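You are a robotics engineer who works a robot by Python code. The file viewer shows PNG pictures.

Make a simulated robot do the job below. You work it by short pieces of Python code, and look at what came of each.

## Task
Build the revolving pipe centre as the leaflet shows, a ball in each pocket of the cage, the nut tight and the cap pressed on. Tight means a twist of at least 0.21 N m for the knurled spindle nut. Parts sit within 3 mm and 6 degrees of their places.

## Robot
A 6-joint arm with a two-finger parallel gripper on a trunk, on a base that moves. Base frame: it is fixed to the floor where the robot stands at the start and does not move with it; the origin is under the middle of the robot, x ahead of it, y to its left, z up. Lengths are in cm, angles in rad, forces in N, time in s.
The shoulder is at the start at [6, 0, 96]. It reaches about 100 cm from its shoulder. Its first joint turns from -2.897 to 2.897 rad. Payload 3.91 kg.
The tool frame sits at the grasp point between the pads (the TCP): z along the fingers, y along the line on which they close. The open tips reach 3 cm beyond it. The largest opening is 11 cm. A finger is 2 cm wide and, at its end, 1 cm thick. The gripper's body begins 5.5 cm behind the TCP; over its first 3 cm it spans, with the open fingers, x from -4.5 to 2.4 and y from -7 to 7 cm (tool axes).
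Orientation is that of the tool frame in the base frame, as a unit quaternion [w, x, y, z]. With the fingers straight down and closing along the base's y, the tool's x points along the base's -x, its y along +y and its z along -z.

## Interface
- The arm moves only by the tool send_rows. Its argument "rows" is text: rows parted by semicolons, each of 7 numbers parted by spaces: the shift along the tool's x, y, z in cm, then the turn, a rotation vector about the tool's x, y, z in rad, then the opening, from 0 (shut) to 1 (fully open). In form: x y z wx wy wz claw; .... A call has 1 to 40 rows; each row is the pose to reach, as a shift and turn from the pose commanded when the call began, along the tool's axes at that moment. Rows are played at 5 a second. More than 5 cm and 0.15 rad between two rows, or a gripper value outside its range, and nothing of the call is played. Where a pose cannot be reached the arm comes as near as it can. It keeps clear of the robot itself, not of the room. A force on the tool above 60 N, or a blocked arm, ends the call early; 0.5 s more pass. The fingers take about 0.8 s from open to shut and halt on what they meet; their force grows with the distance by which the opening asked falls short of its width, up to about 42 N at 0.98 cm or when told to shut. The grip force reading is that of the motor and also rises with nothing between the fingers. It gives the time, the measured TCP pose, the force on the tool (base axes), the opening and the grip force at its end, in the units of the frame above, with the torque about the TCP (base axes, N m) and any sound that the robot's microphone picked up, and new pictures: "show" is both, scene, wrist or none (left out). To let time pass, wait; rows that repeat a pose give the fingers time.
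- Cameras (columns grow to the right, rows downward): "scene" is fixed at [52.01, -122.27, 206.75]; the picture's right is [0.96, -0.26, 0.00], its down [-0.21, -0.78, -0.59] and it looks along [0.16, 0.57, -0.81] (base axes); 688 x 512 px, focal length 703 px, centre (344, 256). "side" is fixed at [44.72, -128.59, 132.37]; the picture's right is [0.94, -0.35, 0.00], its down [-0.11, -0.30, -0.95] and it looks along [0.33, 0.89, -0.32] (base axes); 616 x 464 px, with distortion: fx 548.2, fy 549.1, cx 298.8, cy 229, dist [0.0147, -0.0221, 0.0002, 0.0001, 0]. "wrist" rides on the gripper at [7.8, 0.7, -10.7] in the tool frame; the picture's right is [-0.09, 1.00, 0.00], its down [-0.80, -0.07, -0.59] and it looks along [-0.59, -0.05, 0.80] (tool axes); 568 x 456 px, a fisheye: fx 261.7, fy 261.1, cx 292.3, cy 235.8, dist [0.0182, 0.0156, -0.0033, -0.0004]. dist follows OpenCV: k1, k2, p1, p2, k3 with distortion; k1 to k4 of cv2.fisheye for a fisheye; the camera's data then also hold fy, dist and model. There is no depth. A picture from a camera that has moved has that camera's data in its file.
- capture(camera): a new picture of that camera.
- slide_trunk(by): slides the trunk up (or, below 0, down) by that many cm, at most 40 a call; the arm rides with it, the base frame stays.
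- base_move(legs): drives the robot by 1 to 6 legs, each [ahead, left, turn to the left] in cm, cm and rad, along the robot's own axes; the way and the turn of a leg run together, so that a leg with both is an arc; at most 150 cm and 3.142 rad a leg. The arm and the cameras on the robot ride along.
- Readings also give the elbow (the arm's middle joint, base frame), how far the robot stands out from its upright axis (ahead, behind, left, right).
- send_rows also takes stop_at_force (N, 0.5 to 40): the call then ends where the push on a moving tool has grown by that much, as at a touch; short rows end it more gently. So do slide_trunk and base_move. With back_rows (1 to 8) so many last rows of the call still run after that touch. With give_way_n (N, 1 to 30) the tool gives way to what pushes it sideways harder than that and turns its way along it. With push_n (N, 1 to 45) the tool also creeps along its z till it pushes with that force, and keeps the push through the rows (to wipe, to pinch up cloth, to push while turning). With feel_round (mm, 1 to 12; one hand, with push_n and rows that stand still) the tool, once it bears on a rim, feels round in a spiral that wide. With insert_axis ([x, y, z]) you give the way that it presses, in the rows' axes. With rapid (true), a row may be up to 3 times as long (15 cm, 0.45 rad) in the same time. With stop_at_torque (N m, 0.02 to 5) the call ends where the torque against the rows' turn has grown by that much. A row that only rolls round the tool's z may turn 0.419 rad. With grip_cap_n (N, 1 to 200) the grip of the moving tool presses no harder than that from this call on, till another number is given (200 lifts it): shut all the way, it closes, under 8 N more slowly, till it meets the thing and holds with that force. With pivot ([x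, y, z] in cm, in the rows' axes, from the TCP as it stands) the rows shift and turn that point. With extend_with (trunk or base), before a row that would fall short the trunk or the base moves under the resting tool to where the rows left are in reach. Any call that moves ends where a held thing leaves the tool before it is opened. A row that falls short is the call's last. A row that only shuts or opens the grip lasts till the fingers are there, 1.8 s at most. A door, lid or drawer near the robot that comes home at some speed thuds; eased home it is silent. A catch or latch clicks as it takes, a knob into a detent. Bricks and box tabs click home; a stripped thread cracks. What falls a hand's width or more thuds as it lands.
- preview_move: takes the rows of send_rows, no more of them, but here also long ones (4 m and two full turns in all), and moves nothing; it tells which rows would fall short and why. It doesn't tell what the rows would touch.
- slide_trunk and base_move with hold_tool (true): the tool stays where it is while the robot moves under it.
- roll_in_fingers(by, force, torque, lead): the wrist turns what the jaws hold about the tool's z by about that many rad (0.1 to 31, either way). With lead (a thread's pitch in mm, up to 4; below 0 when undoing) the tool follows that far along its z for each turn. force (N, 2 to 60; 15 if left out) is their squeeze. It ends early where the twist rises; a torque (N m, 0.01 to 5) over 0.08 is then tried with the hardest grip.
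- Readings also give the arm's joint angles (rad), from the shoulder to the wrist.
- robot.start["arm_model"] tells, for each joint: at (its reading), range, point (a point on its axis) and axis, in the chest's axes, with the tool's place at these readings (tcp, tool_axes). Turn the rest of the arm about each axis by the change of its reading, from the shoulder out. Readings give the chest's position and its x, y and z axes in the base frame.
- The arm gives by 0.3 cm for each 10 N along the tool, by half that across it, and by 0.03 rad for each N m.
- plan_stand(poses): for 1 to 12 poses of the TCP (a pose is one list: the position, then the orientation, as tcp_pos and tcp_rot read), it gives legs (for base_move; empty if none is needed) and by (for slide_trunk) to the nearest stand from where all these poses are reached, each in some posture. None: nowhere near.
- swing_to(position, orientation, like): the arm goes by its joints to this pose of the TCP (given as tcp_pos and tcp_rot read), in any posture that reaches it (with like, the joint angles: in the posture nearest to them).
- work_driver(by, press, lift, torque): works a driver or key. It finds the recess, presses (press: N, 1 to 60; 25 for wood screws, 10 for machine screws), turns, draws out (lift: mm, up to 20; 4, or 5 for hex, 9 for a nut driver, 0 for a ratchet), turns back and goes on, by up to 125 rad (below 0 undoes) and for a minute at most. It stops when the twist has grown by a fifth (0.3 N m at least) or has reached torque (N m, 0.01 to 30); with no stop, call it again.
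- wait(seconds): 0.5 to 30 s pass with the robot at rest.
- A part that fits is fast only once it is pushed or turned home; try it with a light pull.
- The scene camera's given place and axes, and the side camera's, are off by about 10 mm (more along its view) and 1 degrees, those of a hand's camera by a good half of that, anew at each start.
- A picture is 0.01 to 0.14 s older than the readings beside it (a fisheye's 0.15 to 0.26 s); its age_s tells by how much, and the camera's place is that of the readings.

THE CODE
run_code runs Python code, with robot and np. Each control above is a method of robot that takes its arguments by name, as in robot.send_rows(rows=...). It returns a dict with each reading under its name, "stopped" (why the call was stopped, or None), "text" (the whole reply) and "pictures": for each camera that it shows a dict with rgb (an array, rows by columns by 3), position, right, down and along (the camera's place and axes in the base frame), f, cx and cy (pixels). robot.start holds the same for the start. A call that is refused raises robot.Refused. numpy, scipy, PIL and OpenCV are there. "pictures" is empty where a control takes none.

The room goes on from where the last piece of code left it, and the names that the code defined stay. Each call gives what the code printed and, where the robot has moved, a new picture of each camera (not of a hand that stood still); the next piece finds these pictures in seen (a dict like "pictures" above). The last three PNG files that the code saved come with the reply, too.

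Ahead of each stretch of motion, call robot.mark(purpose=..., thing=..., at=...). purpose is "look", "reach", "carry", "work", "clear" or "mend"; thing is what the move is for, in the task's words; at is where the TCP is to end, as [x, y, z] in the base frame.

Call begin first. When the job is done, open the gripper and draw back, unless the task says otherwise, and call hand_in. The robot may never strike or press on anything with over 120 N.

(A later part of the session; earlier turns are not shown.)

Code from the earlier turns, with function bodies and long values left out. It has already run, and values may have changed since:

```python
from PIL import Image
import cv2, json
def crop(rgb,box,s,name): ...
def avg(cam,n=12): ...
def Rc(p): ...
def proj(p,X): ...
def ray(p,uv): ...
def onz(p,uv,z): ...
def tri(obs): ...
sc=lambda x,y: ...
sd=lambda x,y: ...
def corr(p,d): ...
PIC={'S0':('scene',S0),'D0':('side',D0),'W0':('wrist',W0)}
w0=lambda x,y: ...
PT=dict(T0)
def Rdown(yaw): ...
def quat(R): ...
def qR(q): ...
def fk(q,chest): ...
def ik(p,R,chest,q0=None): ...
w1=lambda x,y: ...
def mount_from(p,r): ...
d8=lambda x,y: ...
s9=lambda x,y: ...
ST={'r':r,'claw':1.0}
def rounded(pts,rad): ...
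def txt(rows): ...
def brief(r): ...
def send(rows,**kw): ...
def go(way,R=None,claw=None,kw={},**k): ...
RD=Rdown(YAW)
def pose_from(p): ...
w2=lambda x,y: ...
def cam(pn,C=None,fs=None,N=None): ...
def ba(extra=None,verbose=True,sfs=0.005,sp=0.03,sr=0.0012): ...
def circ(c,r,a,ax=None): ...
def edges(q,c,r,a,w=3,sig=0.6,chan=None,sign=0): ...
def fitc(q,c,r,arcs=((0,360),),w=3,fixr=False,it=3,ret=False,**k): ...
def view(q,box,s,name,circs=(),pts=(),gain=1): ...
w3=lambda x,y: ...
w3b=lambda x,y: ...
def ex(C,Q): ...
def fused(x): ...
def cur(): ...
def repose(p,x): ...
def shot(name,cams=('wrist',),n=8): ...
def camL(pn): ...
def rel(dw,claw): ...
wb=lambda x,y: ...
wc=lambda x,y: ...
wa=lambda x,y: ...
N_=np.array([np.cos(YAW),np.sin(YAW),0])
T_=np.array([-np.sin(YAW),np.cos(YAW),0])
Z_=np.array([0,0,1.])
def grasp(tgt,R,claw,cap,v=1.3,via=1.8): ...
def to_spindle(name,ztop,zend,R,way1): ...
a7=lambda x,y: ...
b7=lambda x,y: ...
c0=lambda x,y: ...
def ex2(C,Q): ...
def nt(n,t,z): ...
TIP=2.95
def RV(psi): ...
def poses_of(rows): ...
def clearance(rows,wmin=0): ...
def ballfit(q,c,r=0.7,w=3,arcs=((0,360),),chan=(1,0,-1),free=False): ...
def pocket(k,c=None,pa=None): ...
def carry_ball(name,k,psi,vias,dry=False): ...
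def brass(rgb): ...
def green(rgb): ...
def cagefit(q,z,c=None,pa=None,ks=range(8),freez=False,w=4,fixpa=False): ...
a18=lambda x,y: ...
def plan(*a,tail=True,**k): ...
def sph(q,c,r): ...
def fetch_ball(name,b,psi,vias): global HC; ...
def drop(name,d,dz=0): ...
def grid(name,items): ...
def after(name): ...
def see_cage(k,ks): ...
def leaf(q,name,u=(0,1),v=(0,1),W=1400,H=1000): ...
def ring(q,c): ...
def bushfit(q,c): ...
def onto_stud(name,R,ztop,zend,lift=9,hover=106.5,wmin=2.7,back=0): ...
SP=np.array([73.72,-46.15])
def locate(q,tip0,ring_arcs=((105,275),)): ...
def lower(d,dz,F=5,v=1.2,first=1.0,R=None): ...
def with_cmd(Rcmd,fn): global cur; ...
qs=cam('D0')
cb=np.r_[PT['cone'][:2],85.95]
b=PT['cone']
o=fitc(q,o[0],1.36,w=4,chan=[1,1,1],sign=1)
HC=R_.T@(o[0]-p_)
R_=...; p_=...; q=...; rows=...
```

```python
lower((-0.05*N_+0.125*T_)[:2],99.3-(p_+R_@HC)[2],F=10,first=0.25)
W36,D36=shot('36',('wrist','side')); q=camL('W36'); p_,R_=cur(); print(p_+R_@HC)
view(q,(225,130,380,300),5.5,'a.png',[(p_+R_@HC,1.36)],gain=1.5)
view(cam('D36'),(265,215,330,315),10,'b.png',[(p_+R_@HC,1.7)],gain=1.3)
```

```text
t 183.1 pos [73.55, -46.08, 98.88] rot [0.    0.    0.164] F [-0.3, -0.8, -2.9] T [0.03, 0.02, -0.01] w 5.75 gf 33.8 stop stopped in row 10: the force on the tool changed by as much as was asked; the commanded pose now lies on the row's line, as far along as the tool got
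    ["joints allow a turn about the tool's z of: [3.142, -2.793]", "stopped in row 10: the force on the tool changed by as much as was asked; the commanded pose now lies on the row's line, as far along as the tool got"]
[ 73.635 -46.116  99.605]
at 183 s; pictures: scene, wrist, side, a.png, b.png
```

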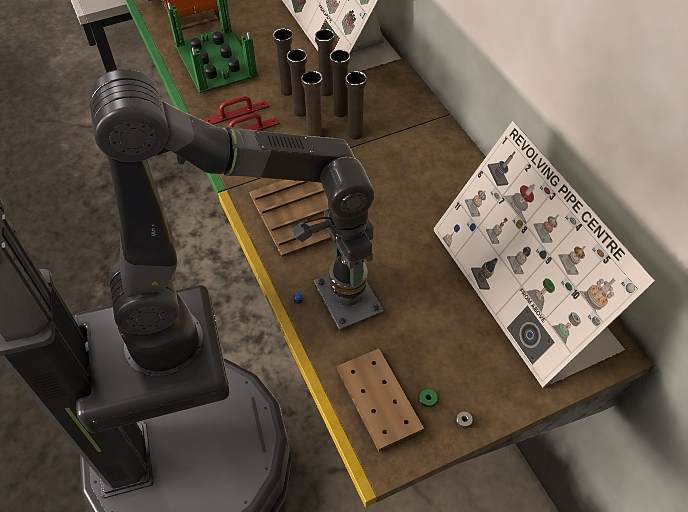

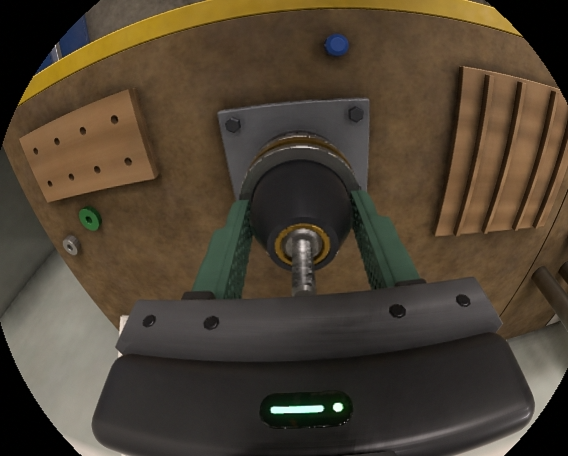

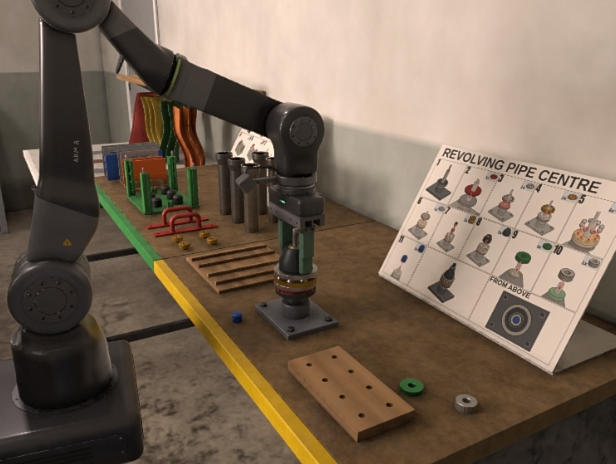

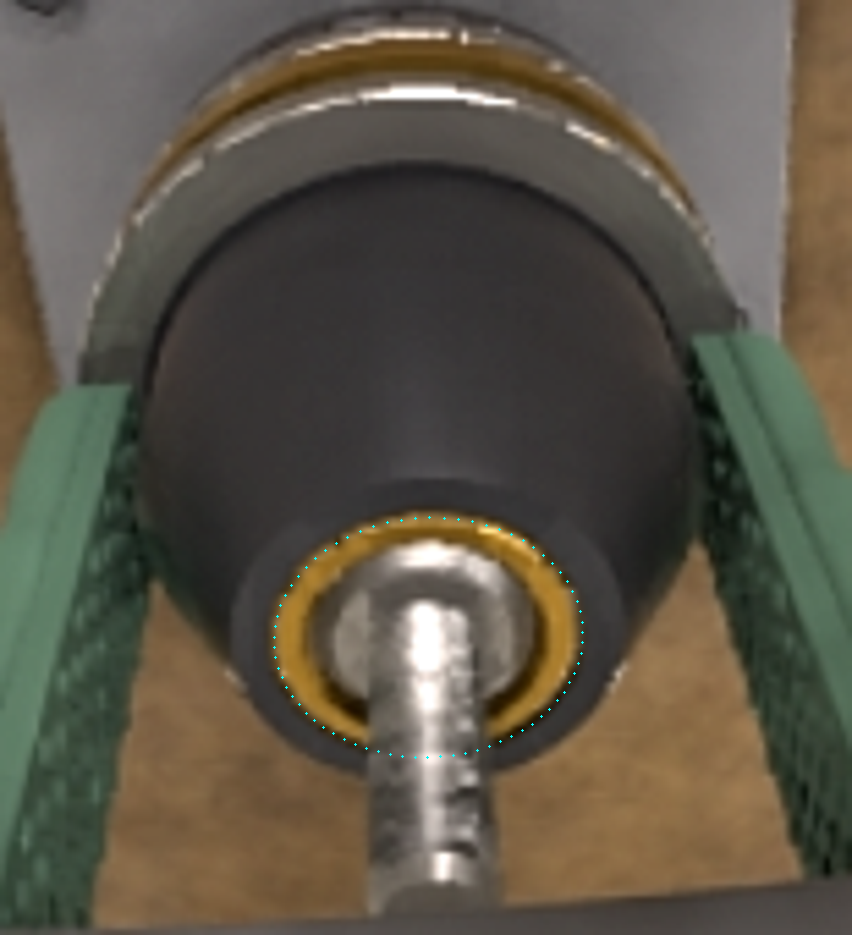

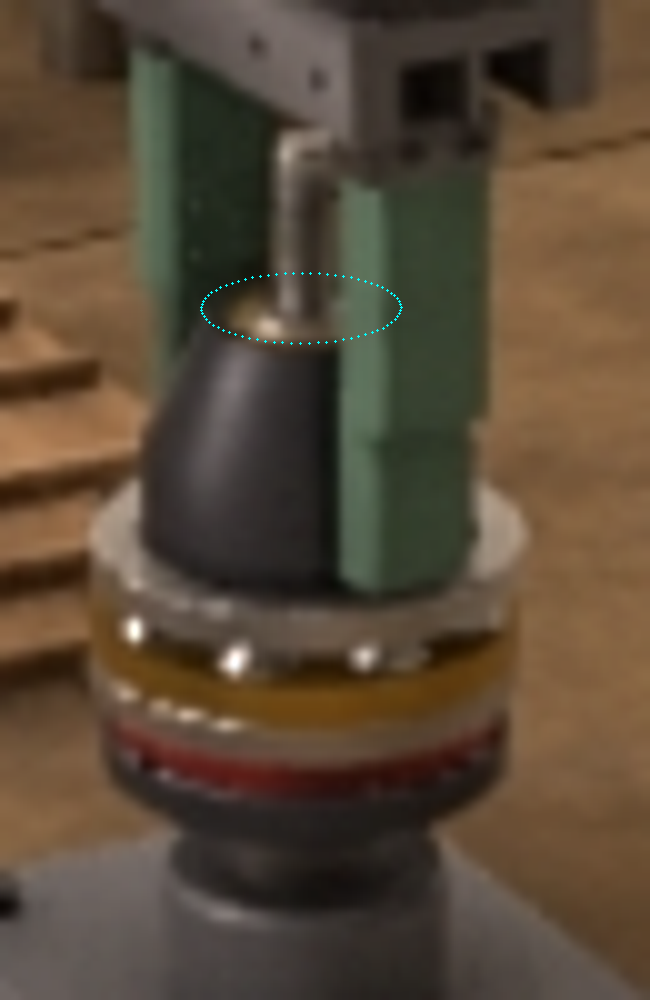

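```python
p_,R_=cur()
robot.mark(purpose='clear',thing='cone',at=list(p_+5*N_+2.5*Z_))
send([[0,0,0,0,0,0,0.64]])
b=np.array([81.78,-71.87,86.74]); robot.mark(purpose='reach',thing='green washer',at=list(np.r_[b[:2],86.25+TIP]))
p_,R_=cur()
rows=plan([p_+[0,0,1.5]+1*N_,p_+5.8*N_+2*Z_,p_+5.6*N_+1.5*Z_-9*T_,b+[0,0,TIP+6]+1*T_,b+[0,0,TIP+1.6]],RD,claw=0.44,rad=[1.5,2.5,4,4],claw_span=(.4,.9),v=3.6,acc=.9)
print(len(rows),clearance(rows))
worst=min(np.linalg.norm(p[:2]+(R@[x,s*(c_*5.5+y),0])[:2]-SP) for p,R,c_ in poses_of(rows) if p[2]-TIP<99.5 for x in(-1,0,1) for s in(-1,1) for y in(0,1.6)); print('finger to axis',worst)
if clearance(rows)[0]>.45 and worst>3.1:
    send(rows)
    W37,D37,S37=shot('37',('wrist','side','scene')); q=camL('W37')
    o=fitc(q,b,1.65,w=4,arcs=((-90,110),),chan=[-1,1,0],sign=-1); oh=fitc(q,o[0],.52,w=3,chan=[0,1,0],sign=1); print(o,oh)
    view(q,(250,140,350,240),9,'a.png',[o[:2],oh[:2],(o[0]-[0,0,.75],1.65)],gain=1.4)
    view(cam('D37'),(265,215,330,315),10,'b.png',[(np.r_[SP,99.45],1.7)],gain=1.3)
```

```text
t 183.7 pos [73.5, -46.04, 98.84] rot [0.    0.    0.164] F [-0.3, 0.5, 0.4] T [0.0, -0.04, 0.0] w 7.07 gf 0.1 stop None
    ['mean force: [0.3, -0.2, -0.33]', "joints allow a turn about the tool's z of: [3.142, -2.793]"]
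15 (1.97, 'body', 0)
finger to axis 3.4479085411417505
t 187.4 pos [81.7, -71.94, 91.28] rot [ 0.002 -0.002  0.16 ] F [0.7, -0.2, 0.6] T [0.02, 0.0, 0.0] w 4.87 gf 0.0 stop None
    ["joints allow a turn about the tool's z of: [3.491, -2.269]"]
(array([ 81.876, -71.825,  86.74 ]), 1.652, 0.007) (array([ 81.85 , -71.825,  86.74 ]), 0.549, 0.014)
at 187 s; pictures: scene, wrist, side, a.png, b.png
```

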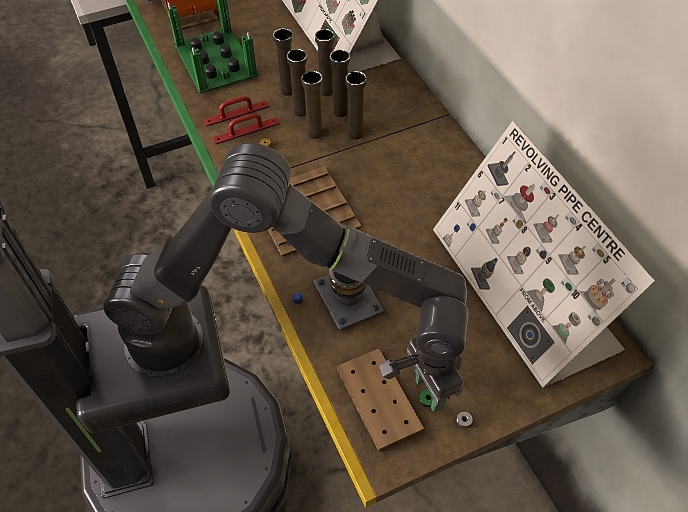

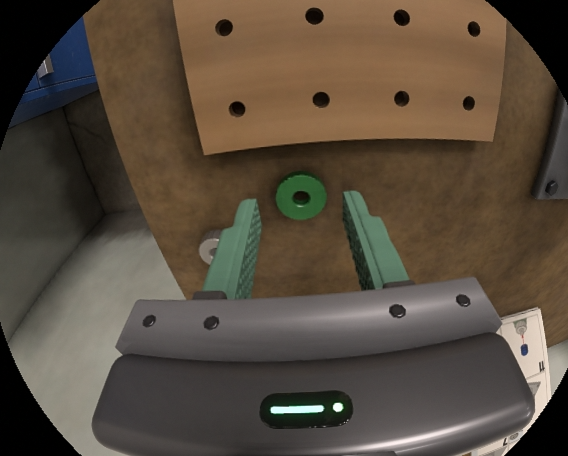

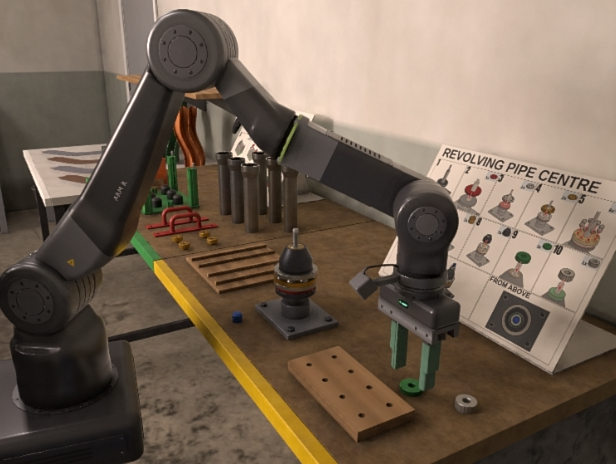

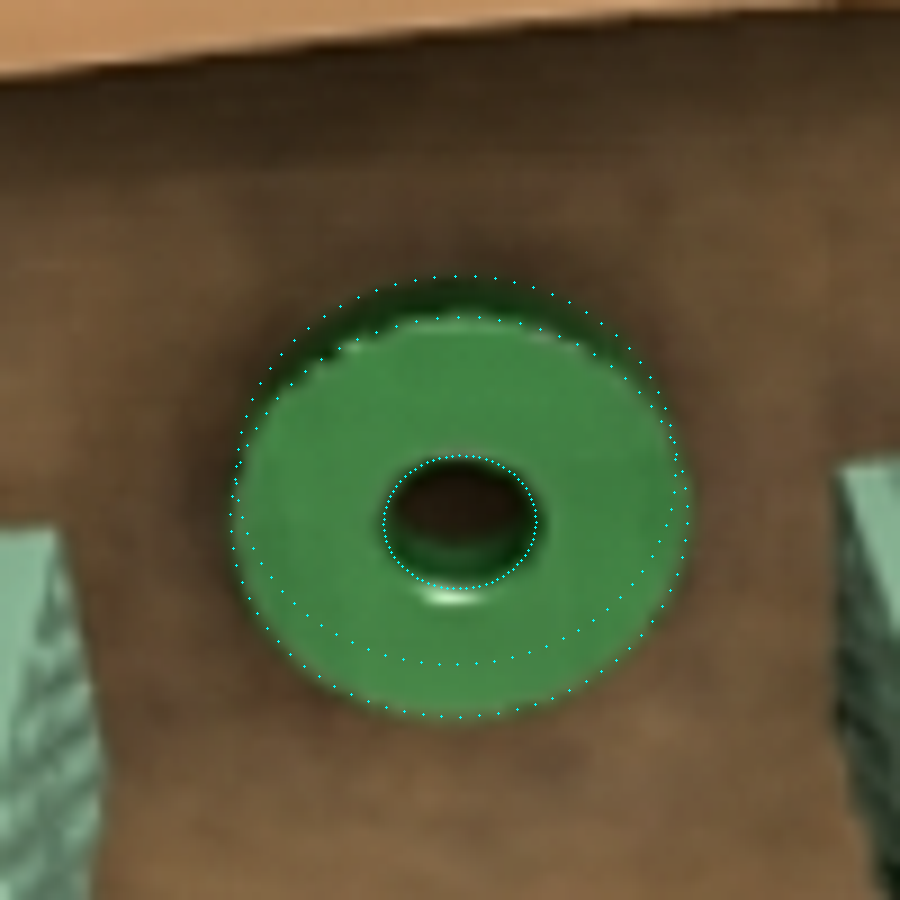

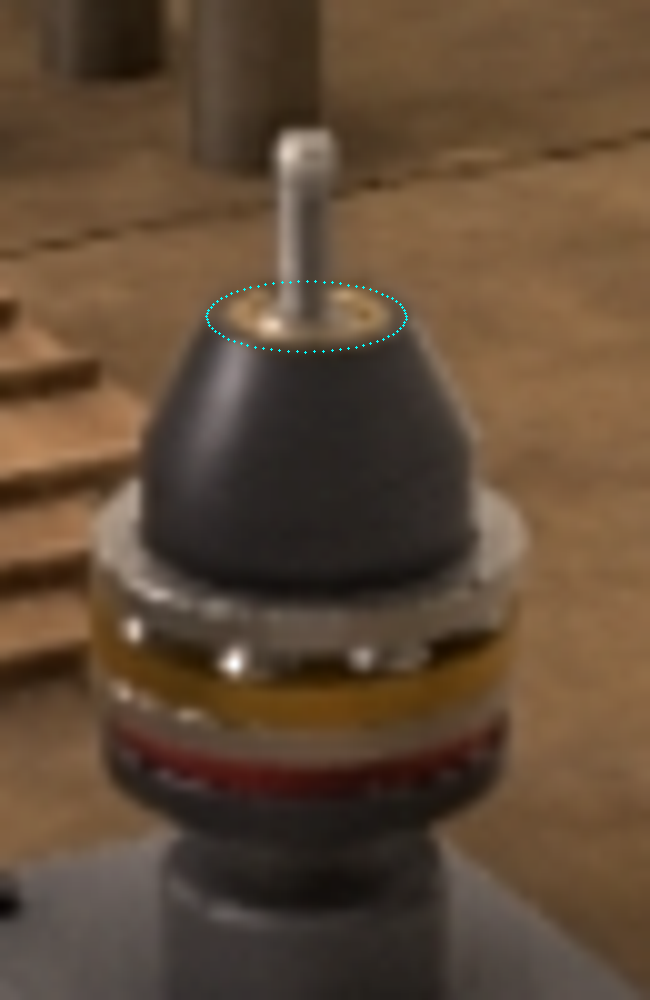

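```python
grasp(np.r_[o[0][:2],86.22+TIP],RD,0.42,25,v=1.0)
W38=shot('38'); q=camL('W38'); p_,R_=cur(); oh=fitc(q,o[0],.54,w=3,chan=[0,1,0],sign=1); o=fitc(q,oh[0],1.65,w=2,arcs=((-40,55),(140,230)),chan=[0,1,0],sign=-1); print(o,oh)
HC=R_.T@((o[0]+oh[0])/2-p_); print(HC)
view(q,(250,160,350,260),7,'b.png',[o[:2],oh[:2]],gain=1.4)
SP=np.array([73.69,-46.13]); SP3=np.r_[SP,0]
if 3.0<ST['r']['grip_width']<3.5:
    onto_stud('green washer',RD,103.85,100.2,hover=106.0,wmin=3.3)
    W39,D39=shot('39',('wrist','side')); q=camL('W39'); p_,R_=cur(); wc_=p_+R_@HC; print('washer',wc_)
    view(q,(225,75,375,255),6,'a.png',[(np.r_[SP,95.6],3.75),(np.r_[SP,99.42],1.7),(np.r_[SP,102.57],.41),(wc_,.54)],pts=[PT['bolt0'],PT['bolt1']],gain=1.4)
    view(cam('D39'),(275,210,320,255),22,'c.png',[(wc_,1.65),(np.r_[SP,102.57],.41),(np.r_[SP,99.42],1.7)],gain=1.4)
```

```text
t 189.4 pos [81.86, -71.78, 89.15] rot [0.002 0.004 0.16 ] F [-0.2, 0.1, 0.6] T [-0.01, -0.03, 0.0] w 3.15 gf 24.1 stop None
    ['mean force: [-0.31, 0.07, 0.42]', "joints allow a turn about the tool's z of: [3.491, -2.269]"]
(array([ 81.879, -71.659,  86.74 ]), 1.669, 0.008) (array([ 81.838, -71.659,  86.74 ]), 0.547, 0.009)
[-0.018  0.021  2.388]
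16 (1.31, 'f+', 15)
t 193.7 pos [73.61, -46.27, 106.27] rot [-0.002 -0.002  0.16 ] F [0.5, 0.1, -1.0] T [0.01, -0.02, -0.04] w 3.15 gf 23.6 stop None
    ["joints allow a turn about the tool's z of: [3.142, -2.793]"]
washer [ 73.723 -46.254 103.862]
at 194 s; pictures: scene, wrist, side, b.png, a.png, c.png
```

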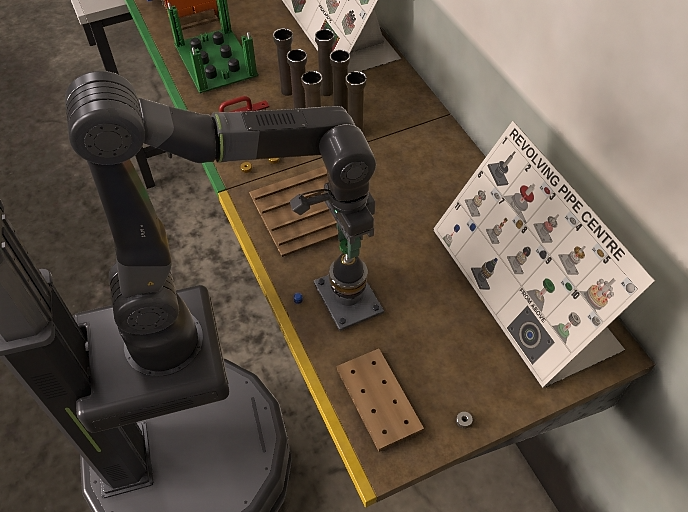

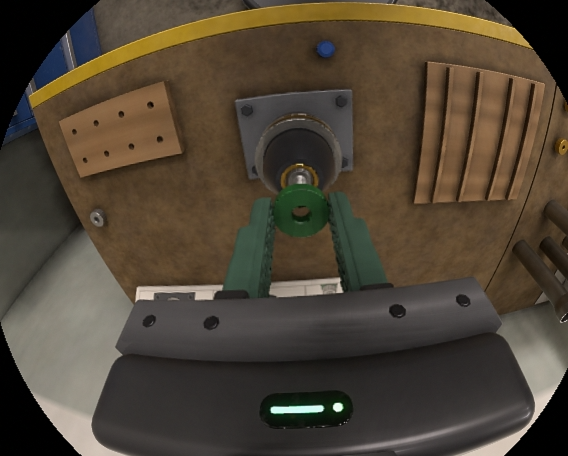

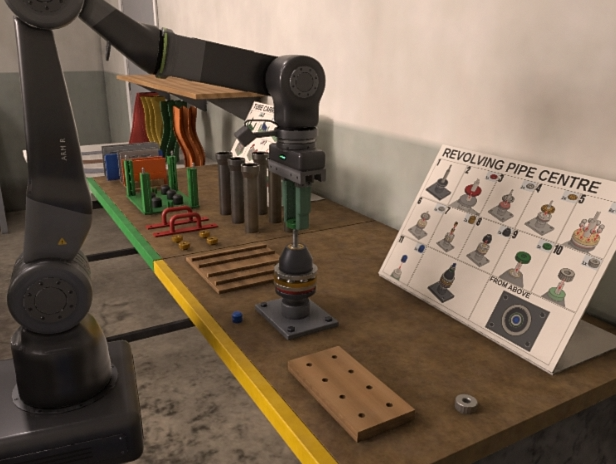

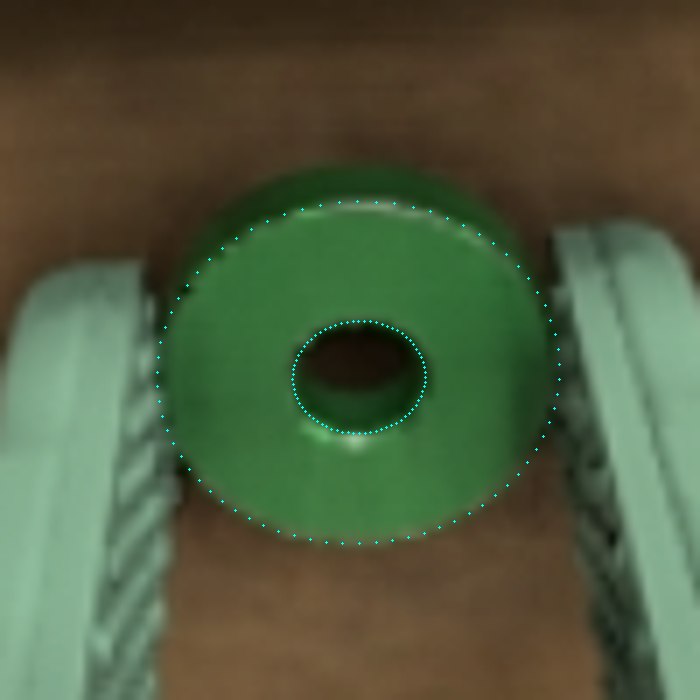

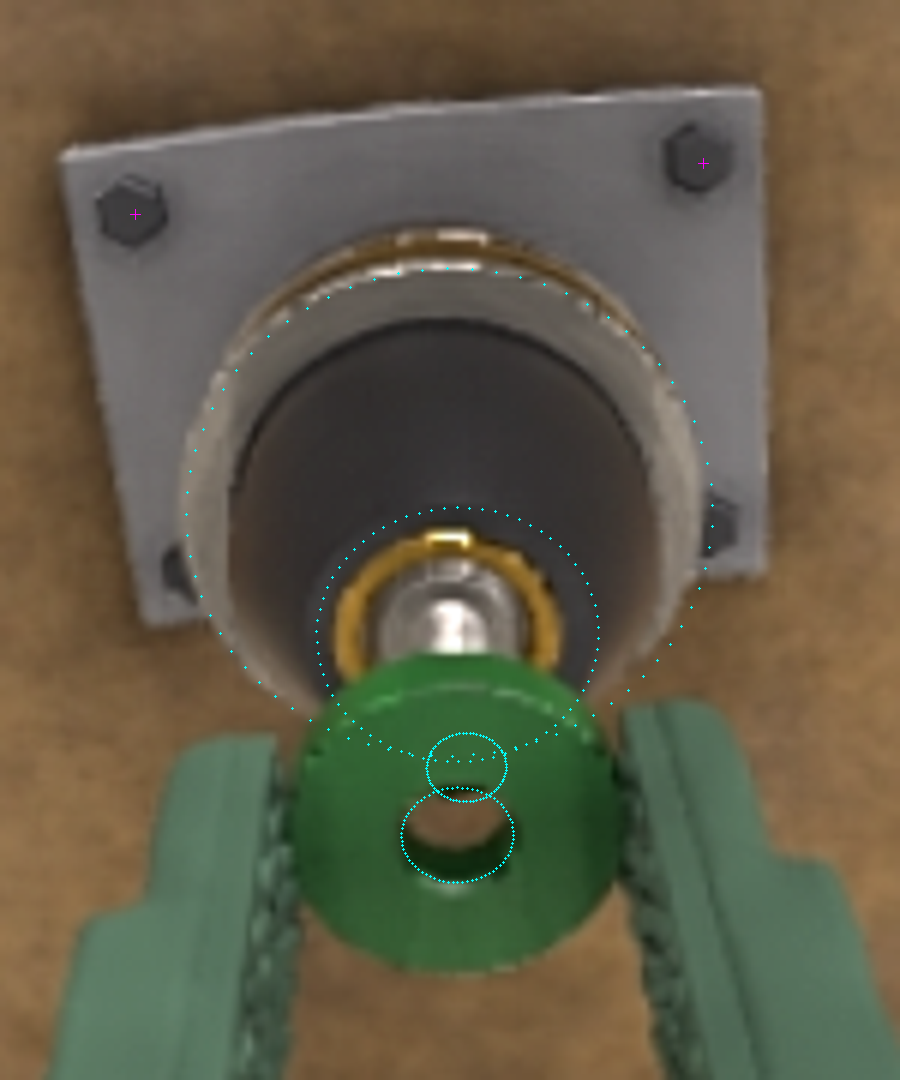

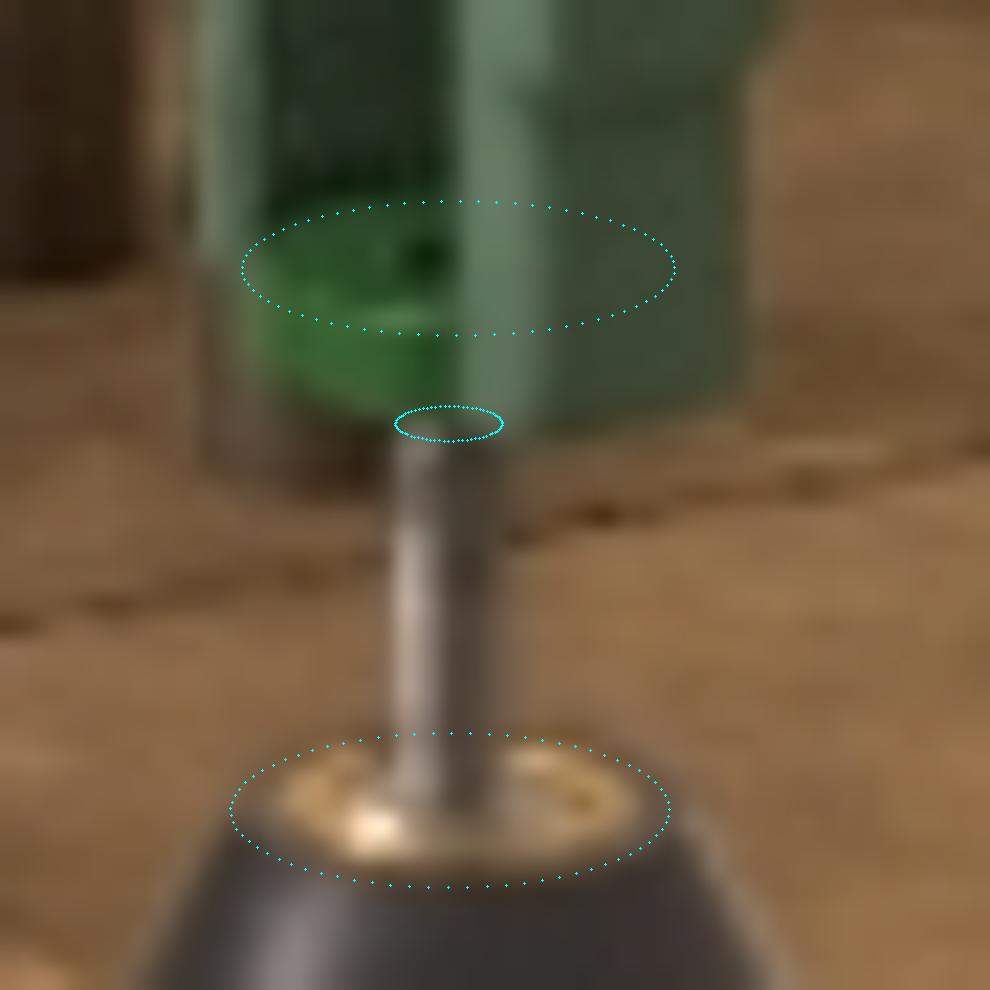

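```python
lower((-0.04*N_)[:2],99.9-wc_[2],F=8,first=0.2,v=0.8)
W40,D40=shot('40',('wrist','side')); q=camL('W40'); p_,R_=cur(); print(p_+R_@HC)
view(q,(235,130,370,280),6,'a.png',[(p_+R_@HC,1.65)],gain=1.5)
view(cam('D40'),(265,215,330,295),12,'b.png',[(p_+R_@HC,1.65)],gain=1.3)
```

```text
t 196.4 pos [73.61, -46.06, 102.78] rot [-0.002 -0.002  0.16 ] F [-1.5, 0.7, 1.1] T [0.01, 0.01, 0.02] w 3.14 gf 23.0 stop stopped in row 9: the force on the tool changed by as much as was asked; the commanded pose now lies on the row's line, as far along as the tool got
    ["joints allow a turn about the tool's z of: [3.142, -2.793]", "stopped in row 9: the force on the tool changed by as much as was asked; the commanded pose now lies on the row's line, as far along as the tool got"]
[ 73.685 -46.134 100.279]
at 196 s; pictures: scene, wrist, side, a.png, b.png
```

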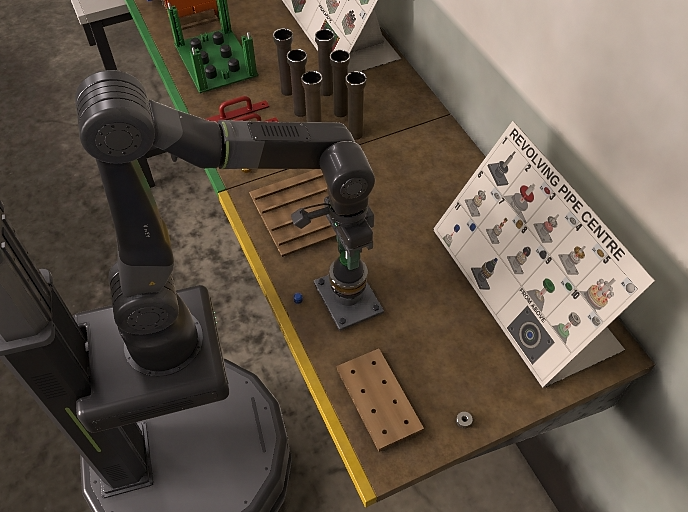

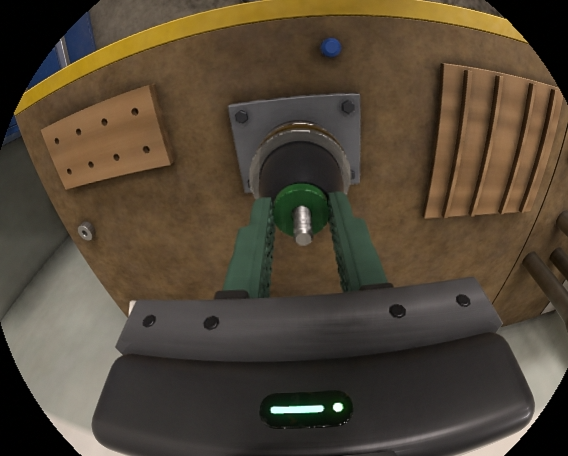

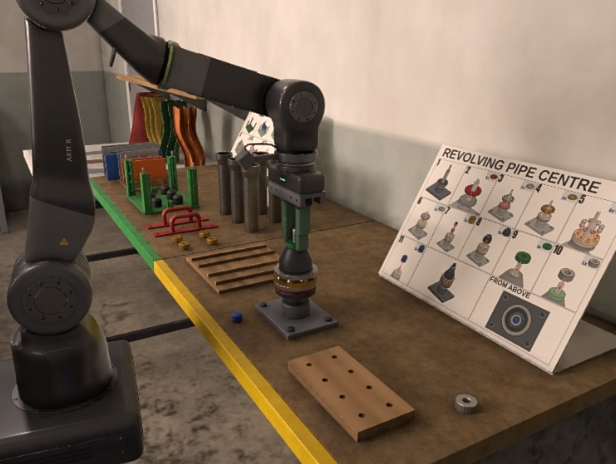

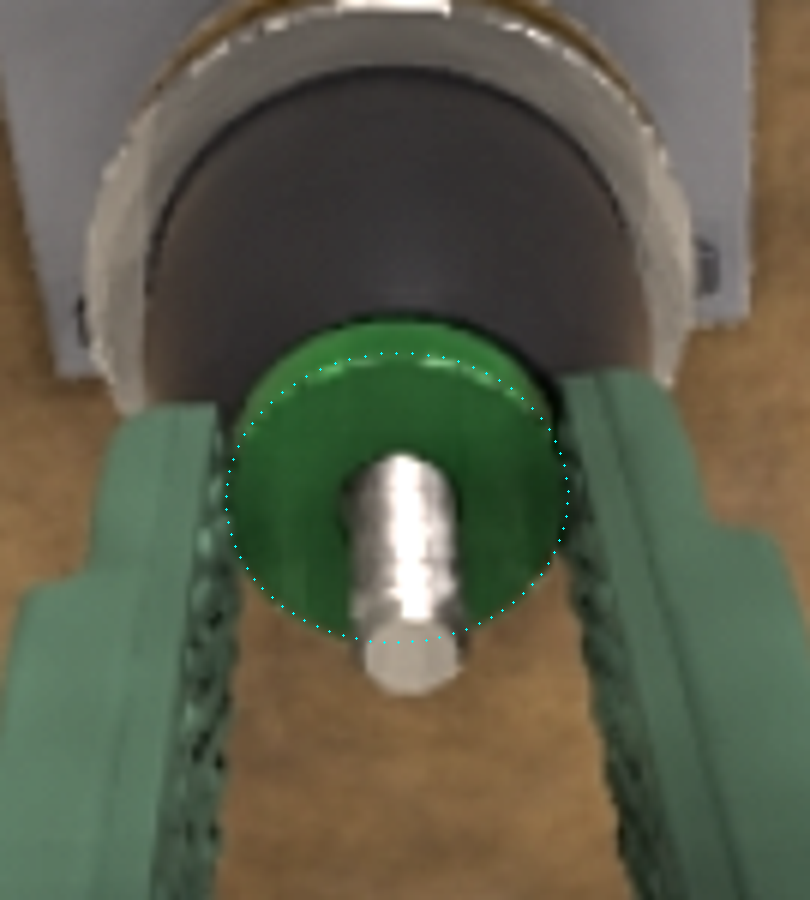

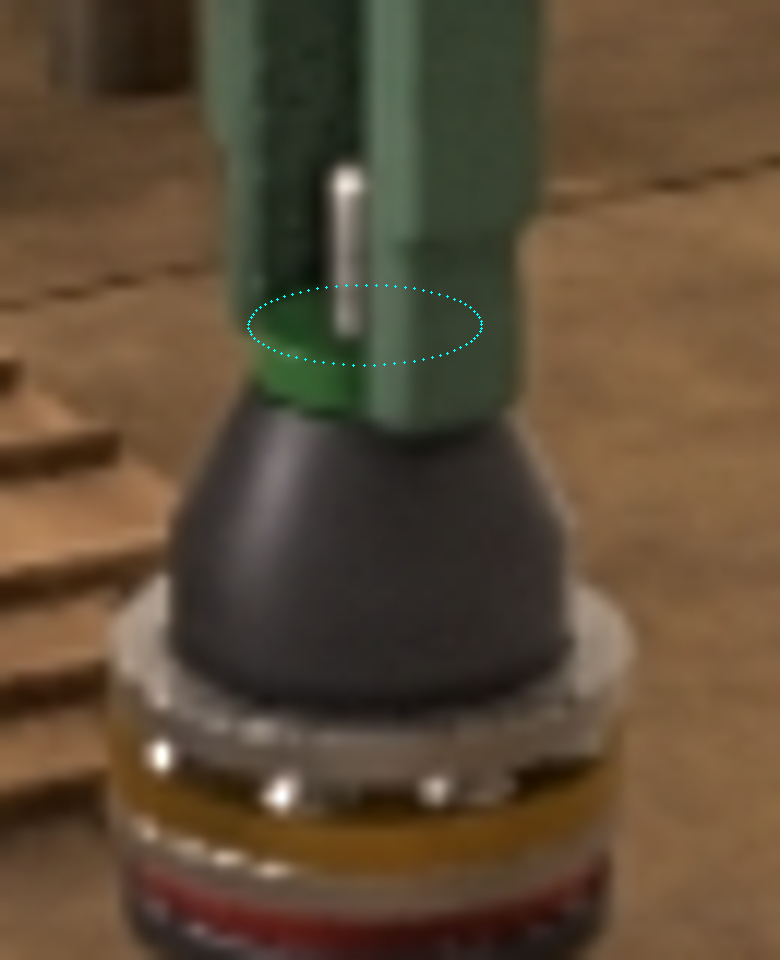

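```python
p_,R_=cur()
robot.mark(purpose='clear',thing='green washer',at=list(p_+4*N_+1*Z_))
send([[0,0,0,0,0,0,0.41]])
b=np.array([86.55,-77.78,87.13]); robot.mark(purpose='reach',thing='knurled nut',at=list(np.r_[b[:2],86.25+TIP]))
p_,R_=cur()
rows=plan([p_+[0,0,.8]+1*N_,p_+5.5*N_+1*Z_,p_+7*N_+0*Z_-10*T_,b+[0,0,TIP+6]+1*T_,b+[0,0,TIP+1.4]],RD,claw=0.41,rad=[1,3,4,4],v=4,acc=.9)
print(len(rows),clearance(rows))
worst=min(np.linalg.norm(p[:2]+(R@[x,s*(c_*5.5+y),0])[:2]-SP) for p,R,c_ in poses_of(rows) if p[2]-TIP<100.3 for x in(-1,0,1) for s in(-1,1) for y in(0,1.6)); print('finger to axis',worst)
if clearance(rows)[0]>.45 and worst>2.1:
    send(rows)
    W41,D41,S41=shot('41',('wrist','side','scene')); q=camL('W41')
    o=fitc(q,b,1.41,w=4,arcs=((-90,110),),chan=[0,0,1],sign=-1); oh=fitc(q,o[0],.5,w=3,chan=[1,1,1],sign=1); print(o,oh)
    view(q,(255,150,345,240),10,'a.png',[o[:2],oh[:2],(o[0]-[0,0,1.15],1.41)],gain=1.4)
ims=[]
for pn in('Wlf','W7','W11','W15'):
    qq=cam(pn); t=fitc(qq,PT['tip'],.41,w=5,chan=[1,1,1],sign=0)[0] if pn!='Wlf' else onz(qq,[205+419/4.6-.5,85+783/4.6-.5],102.57)[0]
    a0=np.arctan2(*(qq['position']-t)[1::-1]); A,Zz=np.meshgrid(a0+np.linspace(-1.3,1.3,130),np.linspace(102.6,99.3,660))
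    X=np.stack([t[0]+.49*np.cos(A),t[1]+.49*np.sin(A),Zz],-1); m=proj(qq,X.reshape(-1,3)).reshape(660,130,2).astype(np.float32)
    ims.append(cv2.remap(qq['rgb'],m[...,0],m[...,1],cv2.INTER_CUBIC))
Image.fromarray(np.concatenate(ims,1)).resize((1040,660)).save('b.png')
view(PIC['Wlf'][1],(270,180,325,275),10,'c.png',gain=1.1)
```

```text
t 197.2 pos [73.74, -46.33, 102.6] rot [-0.002 -0.002  0.16 ] F [-0.3, -1.0, 0.3] T [0.01, 0.03, 0.01] w 4.58 gf 0.0 stop None
    ['mean force: [-0.19, 0.64, 0.61]', "joints allow a turn about the tool's z of: [3.142, -2.793]"]
16 (1.04, 'f+', 0)
finger to axis 2.035700427793589
at 197 s; pictures: scene, wrist, side, b.png, c.png
```

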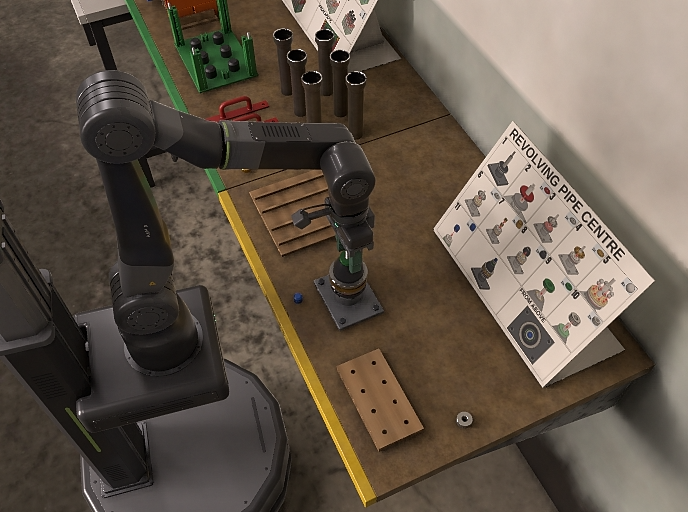

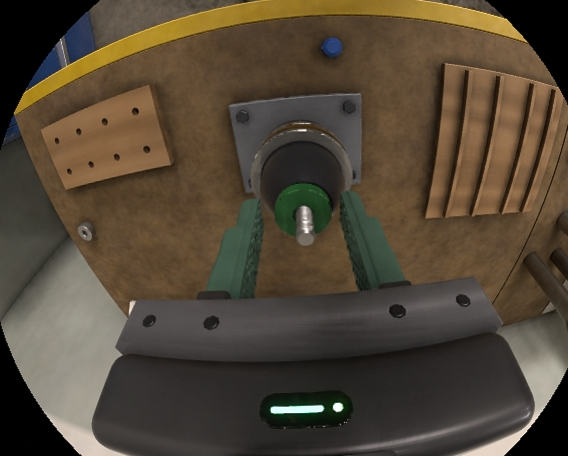

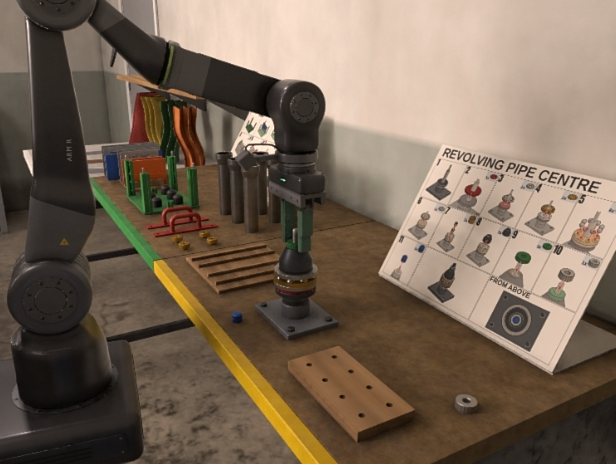

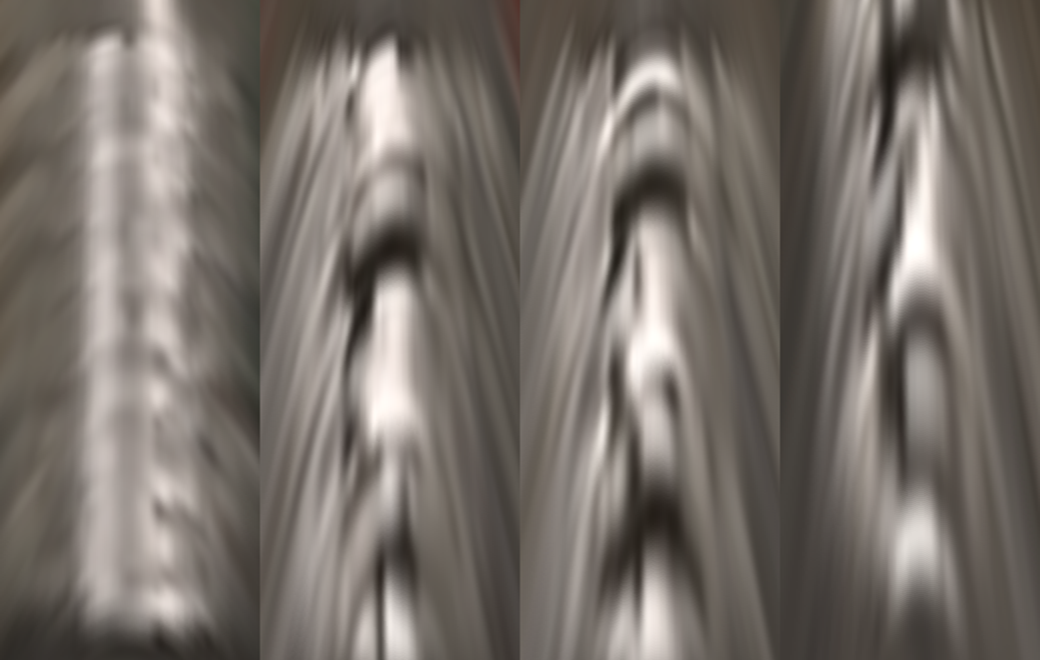

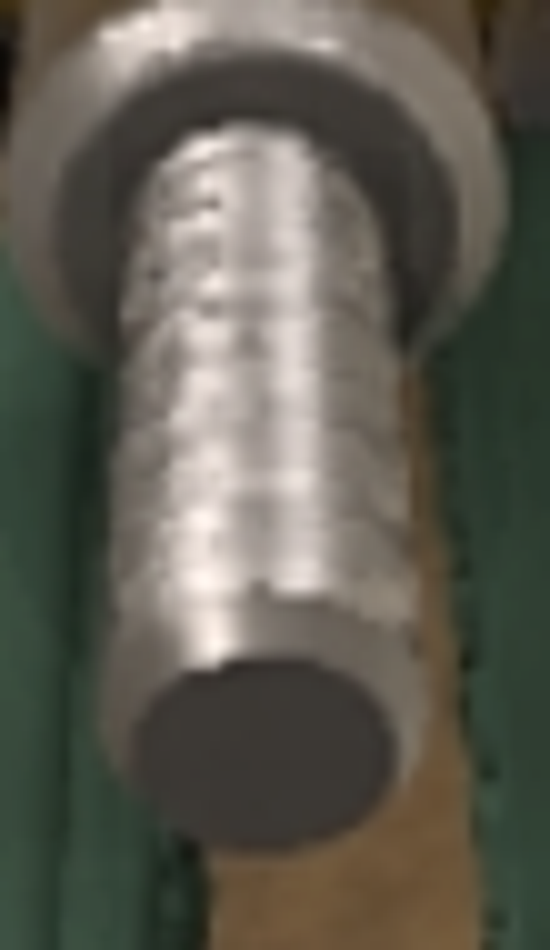

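```python
send(rows)
W41,D41,S41=shot('41',('wrist','side','scene')); q=camL('W41')
o=fitc(q,b,1.41,w=4,arcs=((-90,110),),chan=[0,0,1],sign=-1); oh=fitc(q,o[0],.5,w=3,chan=[1,1,1],sign=1); print(o,oh)
view(q,(255,150,345,240),10,'a.png',[o[:2],oh[:2],(o[0]-[0,0,1.15],1.41)],gain=1.4)
view(cam('D41'),(265,215,330,295),12,'b.png',[(np.r_[SP,100.22],1.65)],gain=1.3)
view(cam('D0'),(448,388,486,420),24,'c.png',[(PT['nut'],1.41),(PT['nut']-[0,0,1.15],1.41)],gain=1.3)
```

```text
t 201.6 pos [86.51, -77.57, 91.48] rot [0.004 0.    0.16 ] F [-0.3, 0.3, 0.1] T [-0.01, 0.01, 0.0] w 4.58 gf 0.0 stop None
    ["joints allow a turn about the tool's z of: [3.665, -2.269]"]
(array([ 86.768, -77.719,  87.13 ]), 1.414, 0.008) (array([ 86.727, -77.692,  87.13 ]), 0.549, 0.014)
at 202 s; pictures: scene, wrist, side, a.png, b.png, c.png
```

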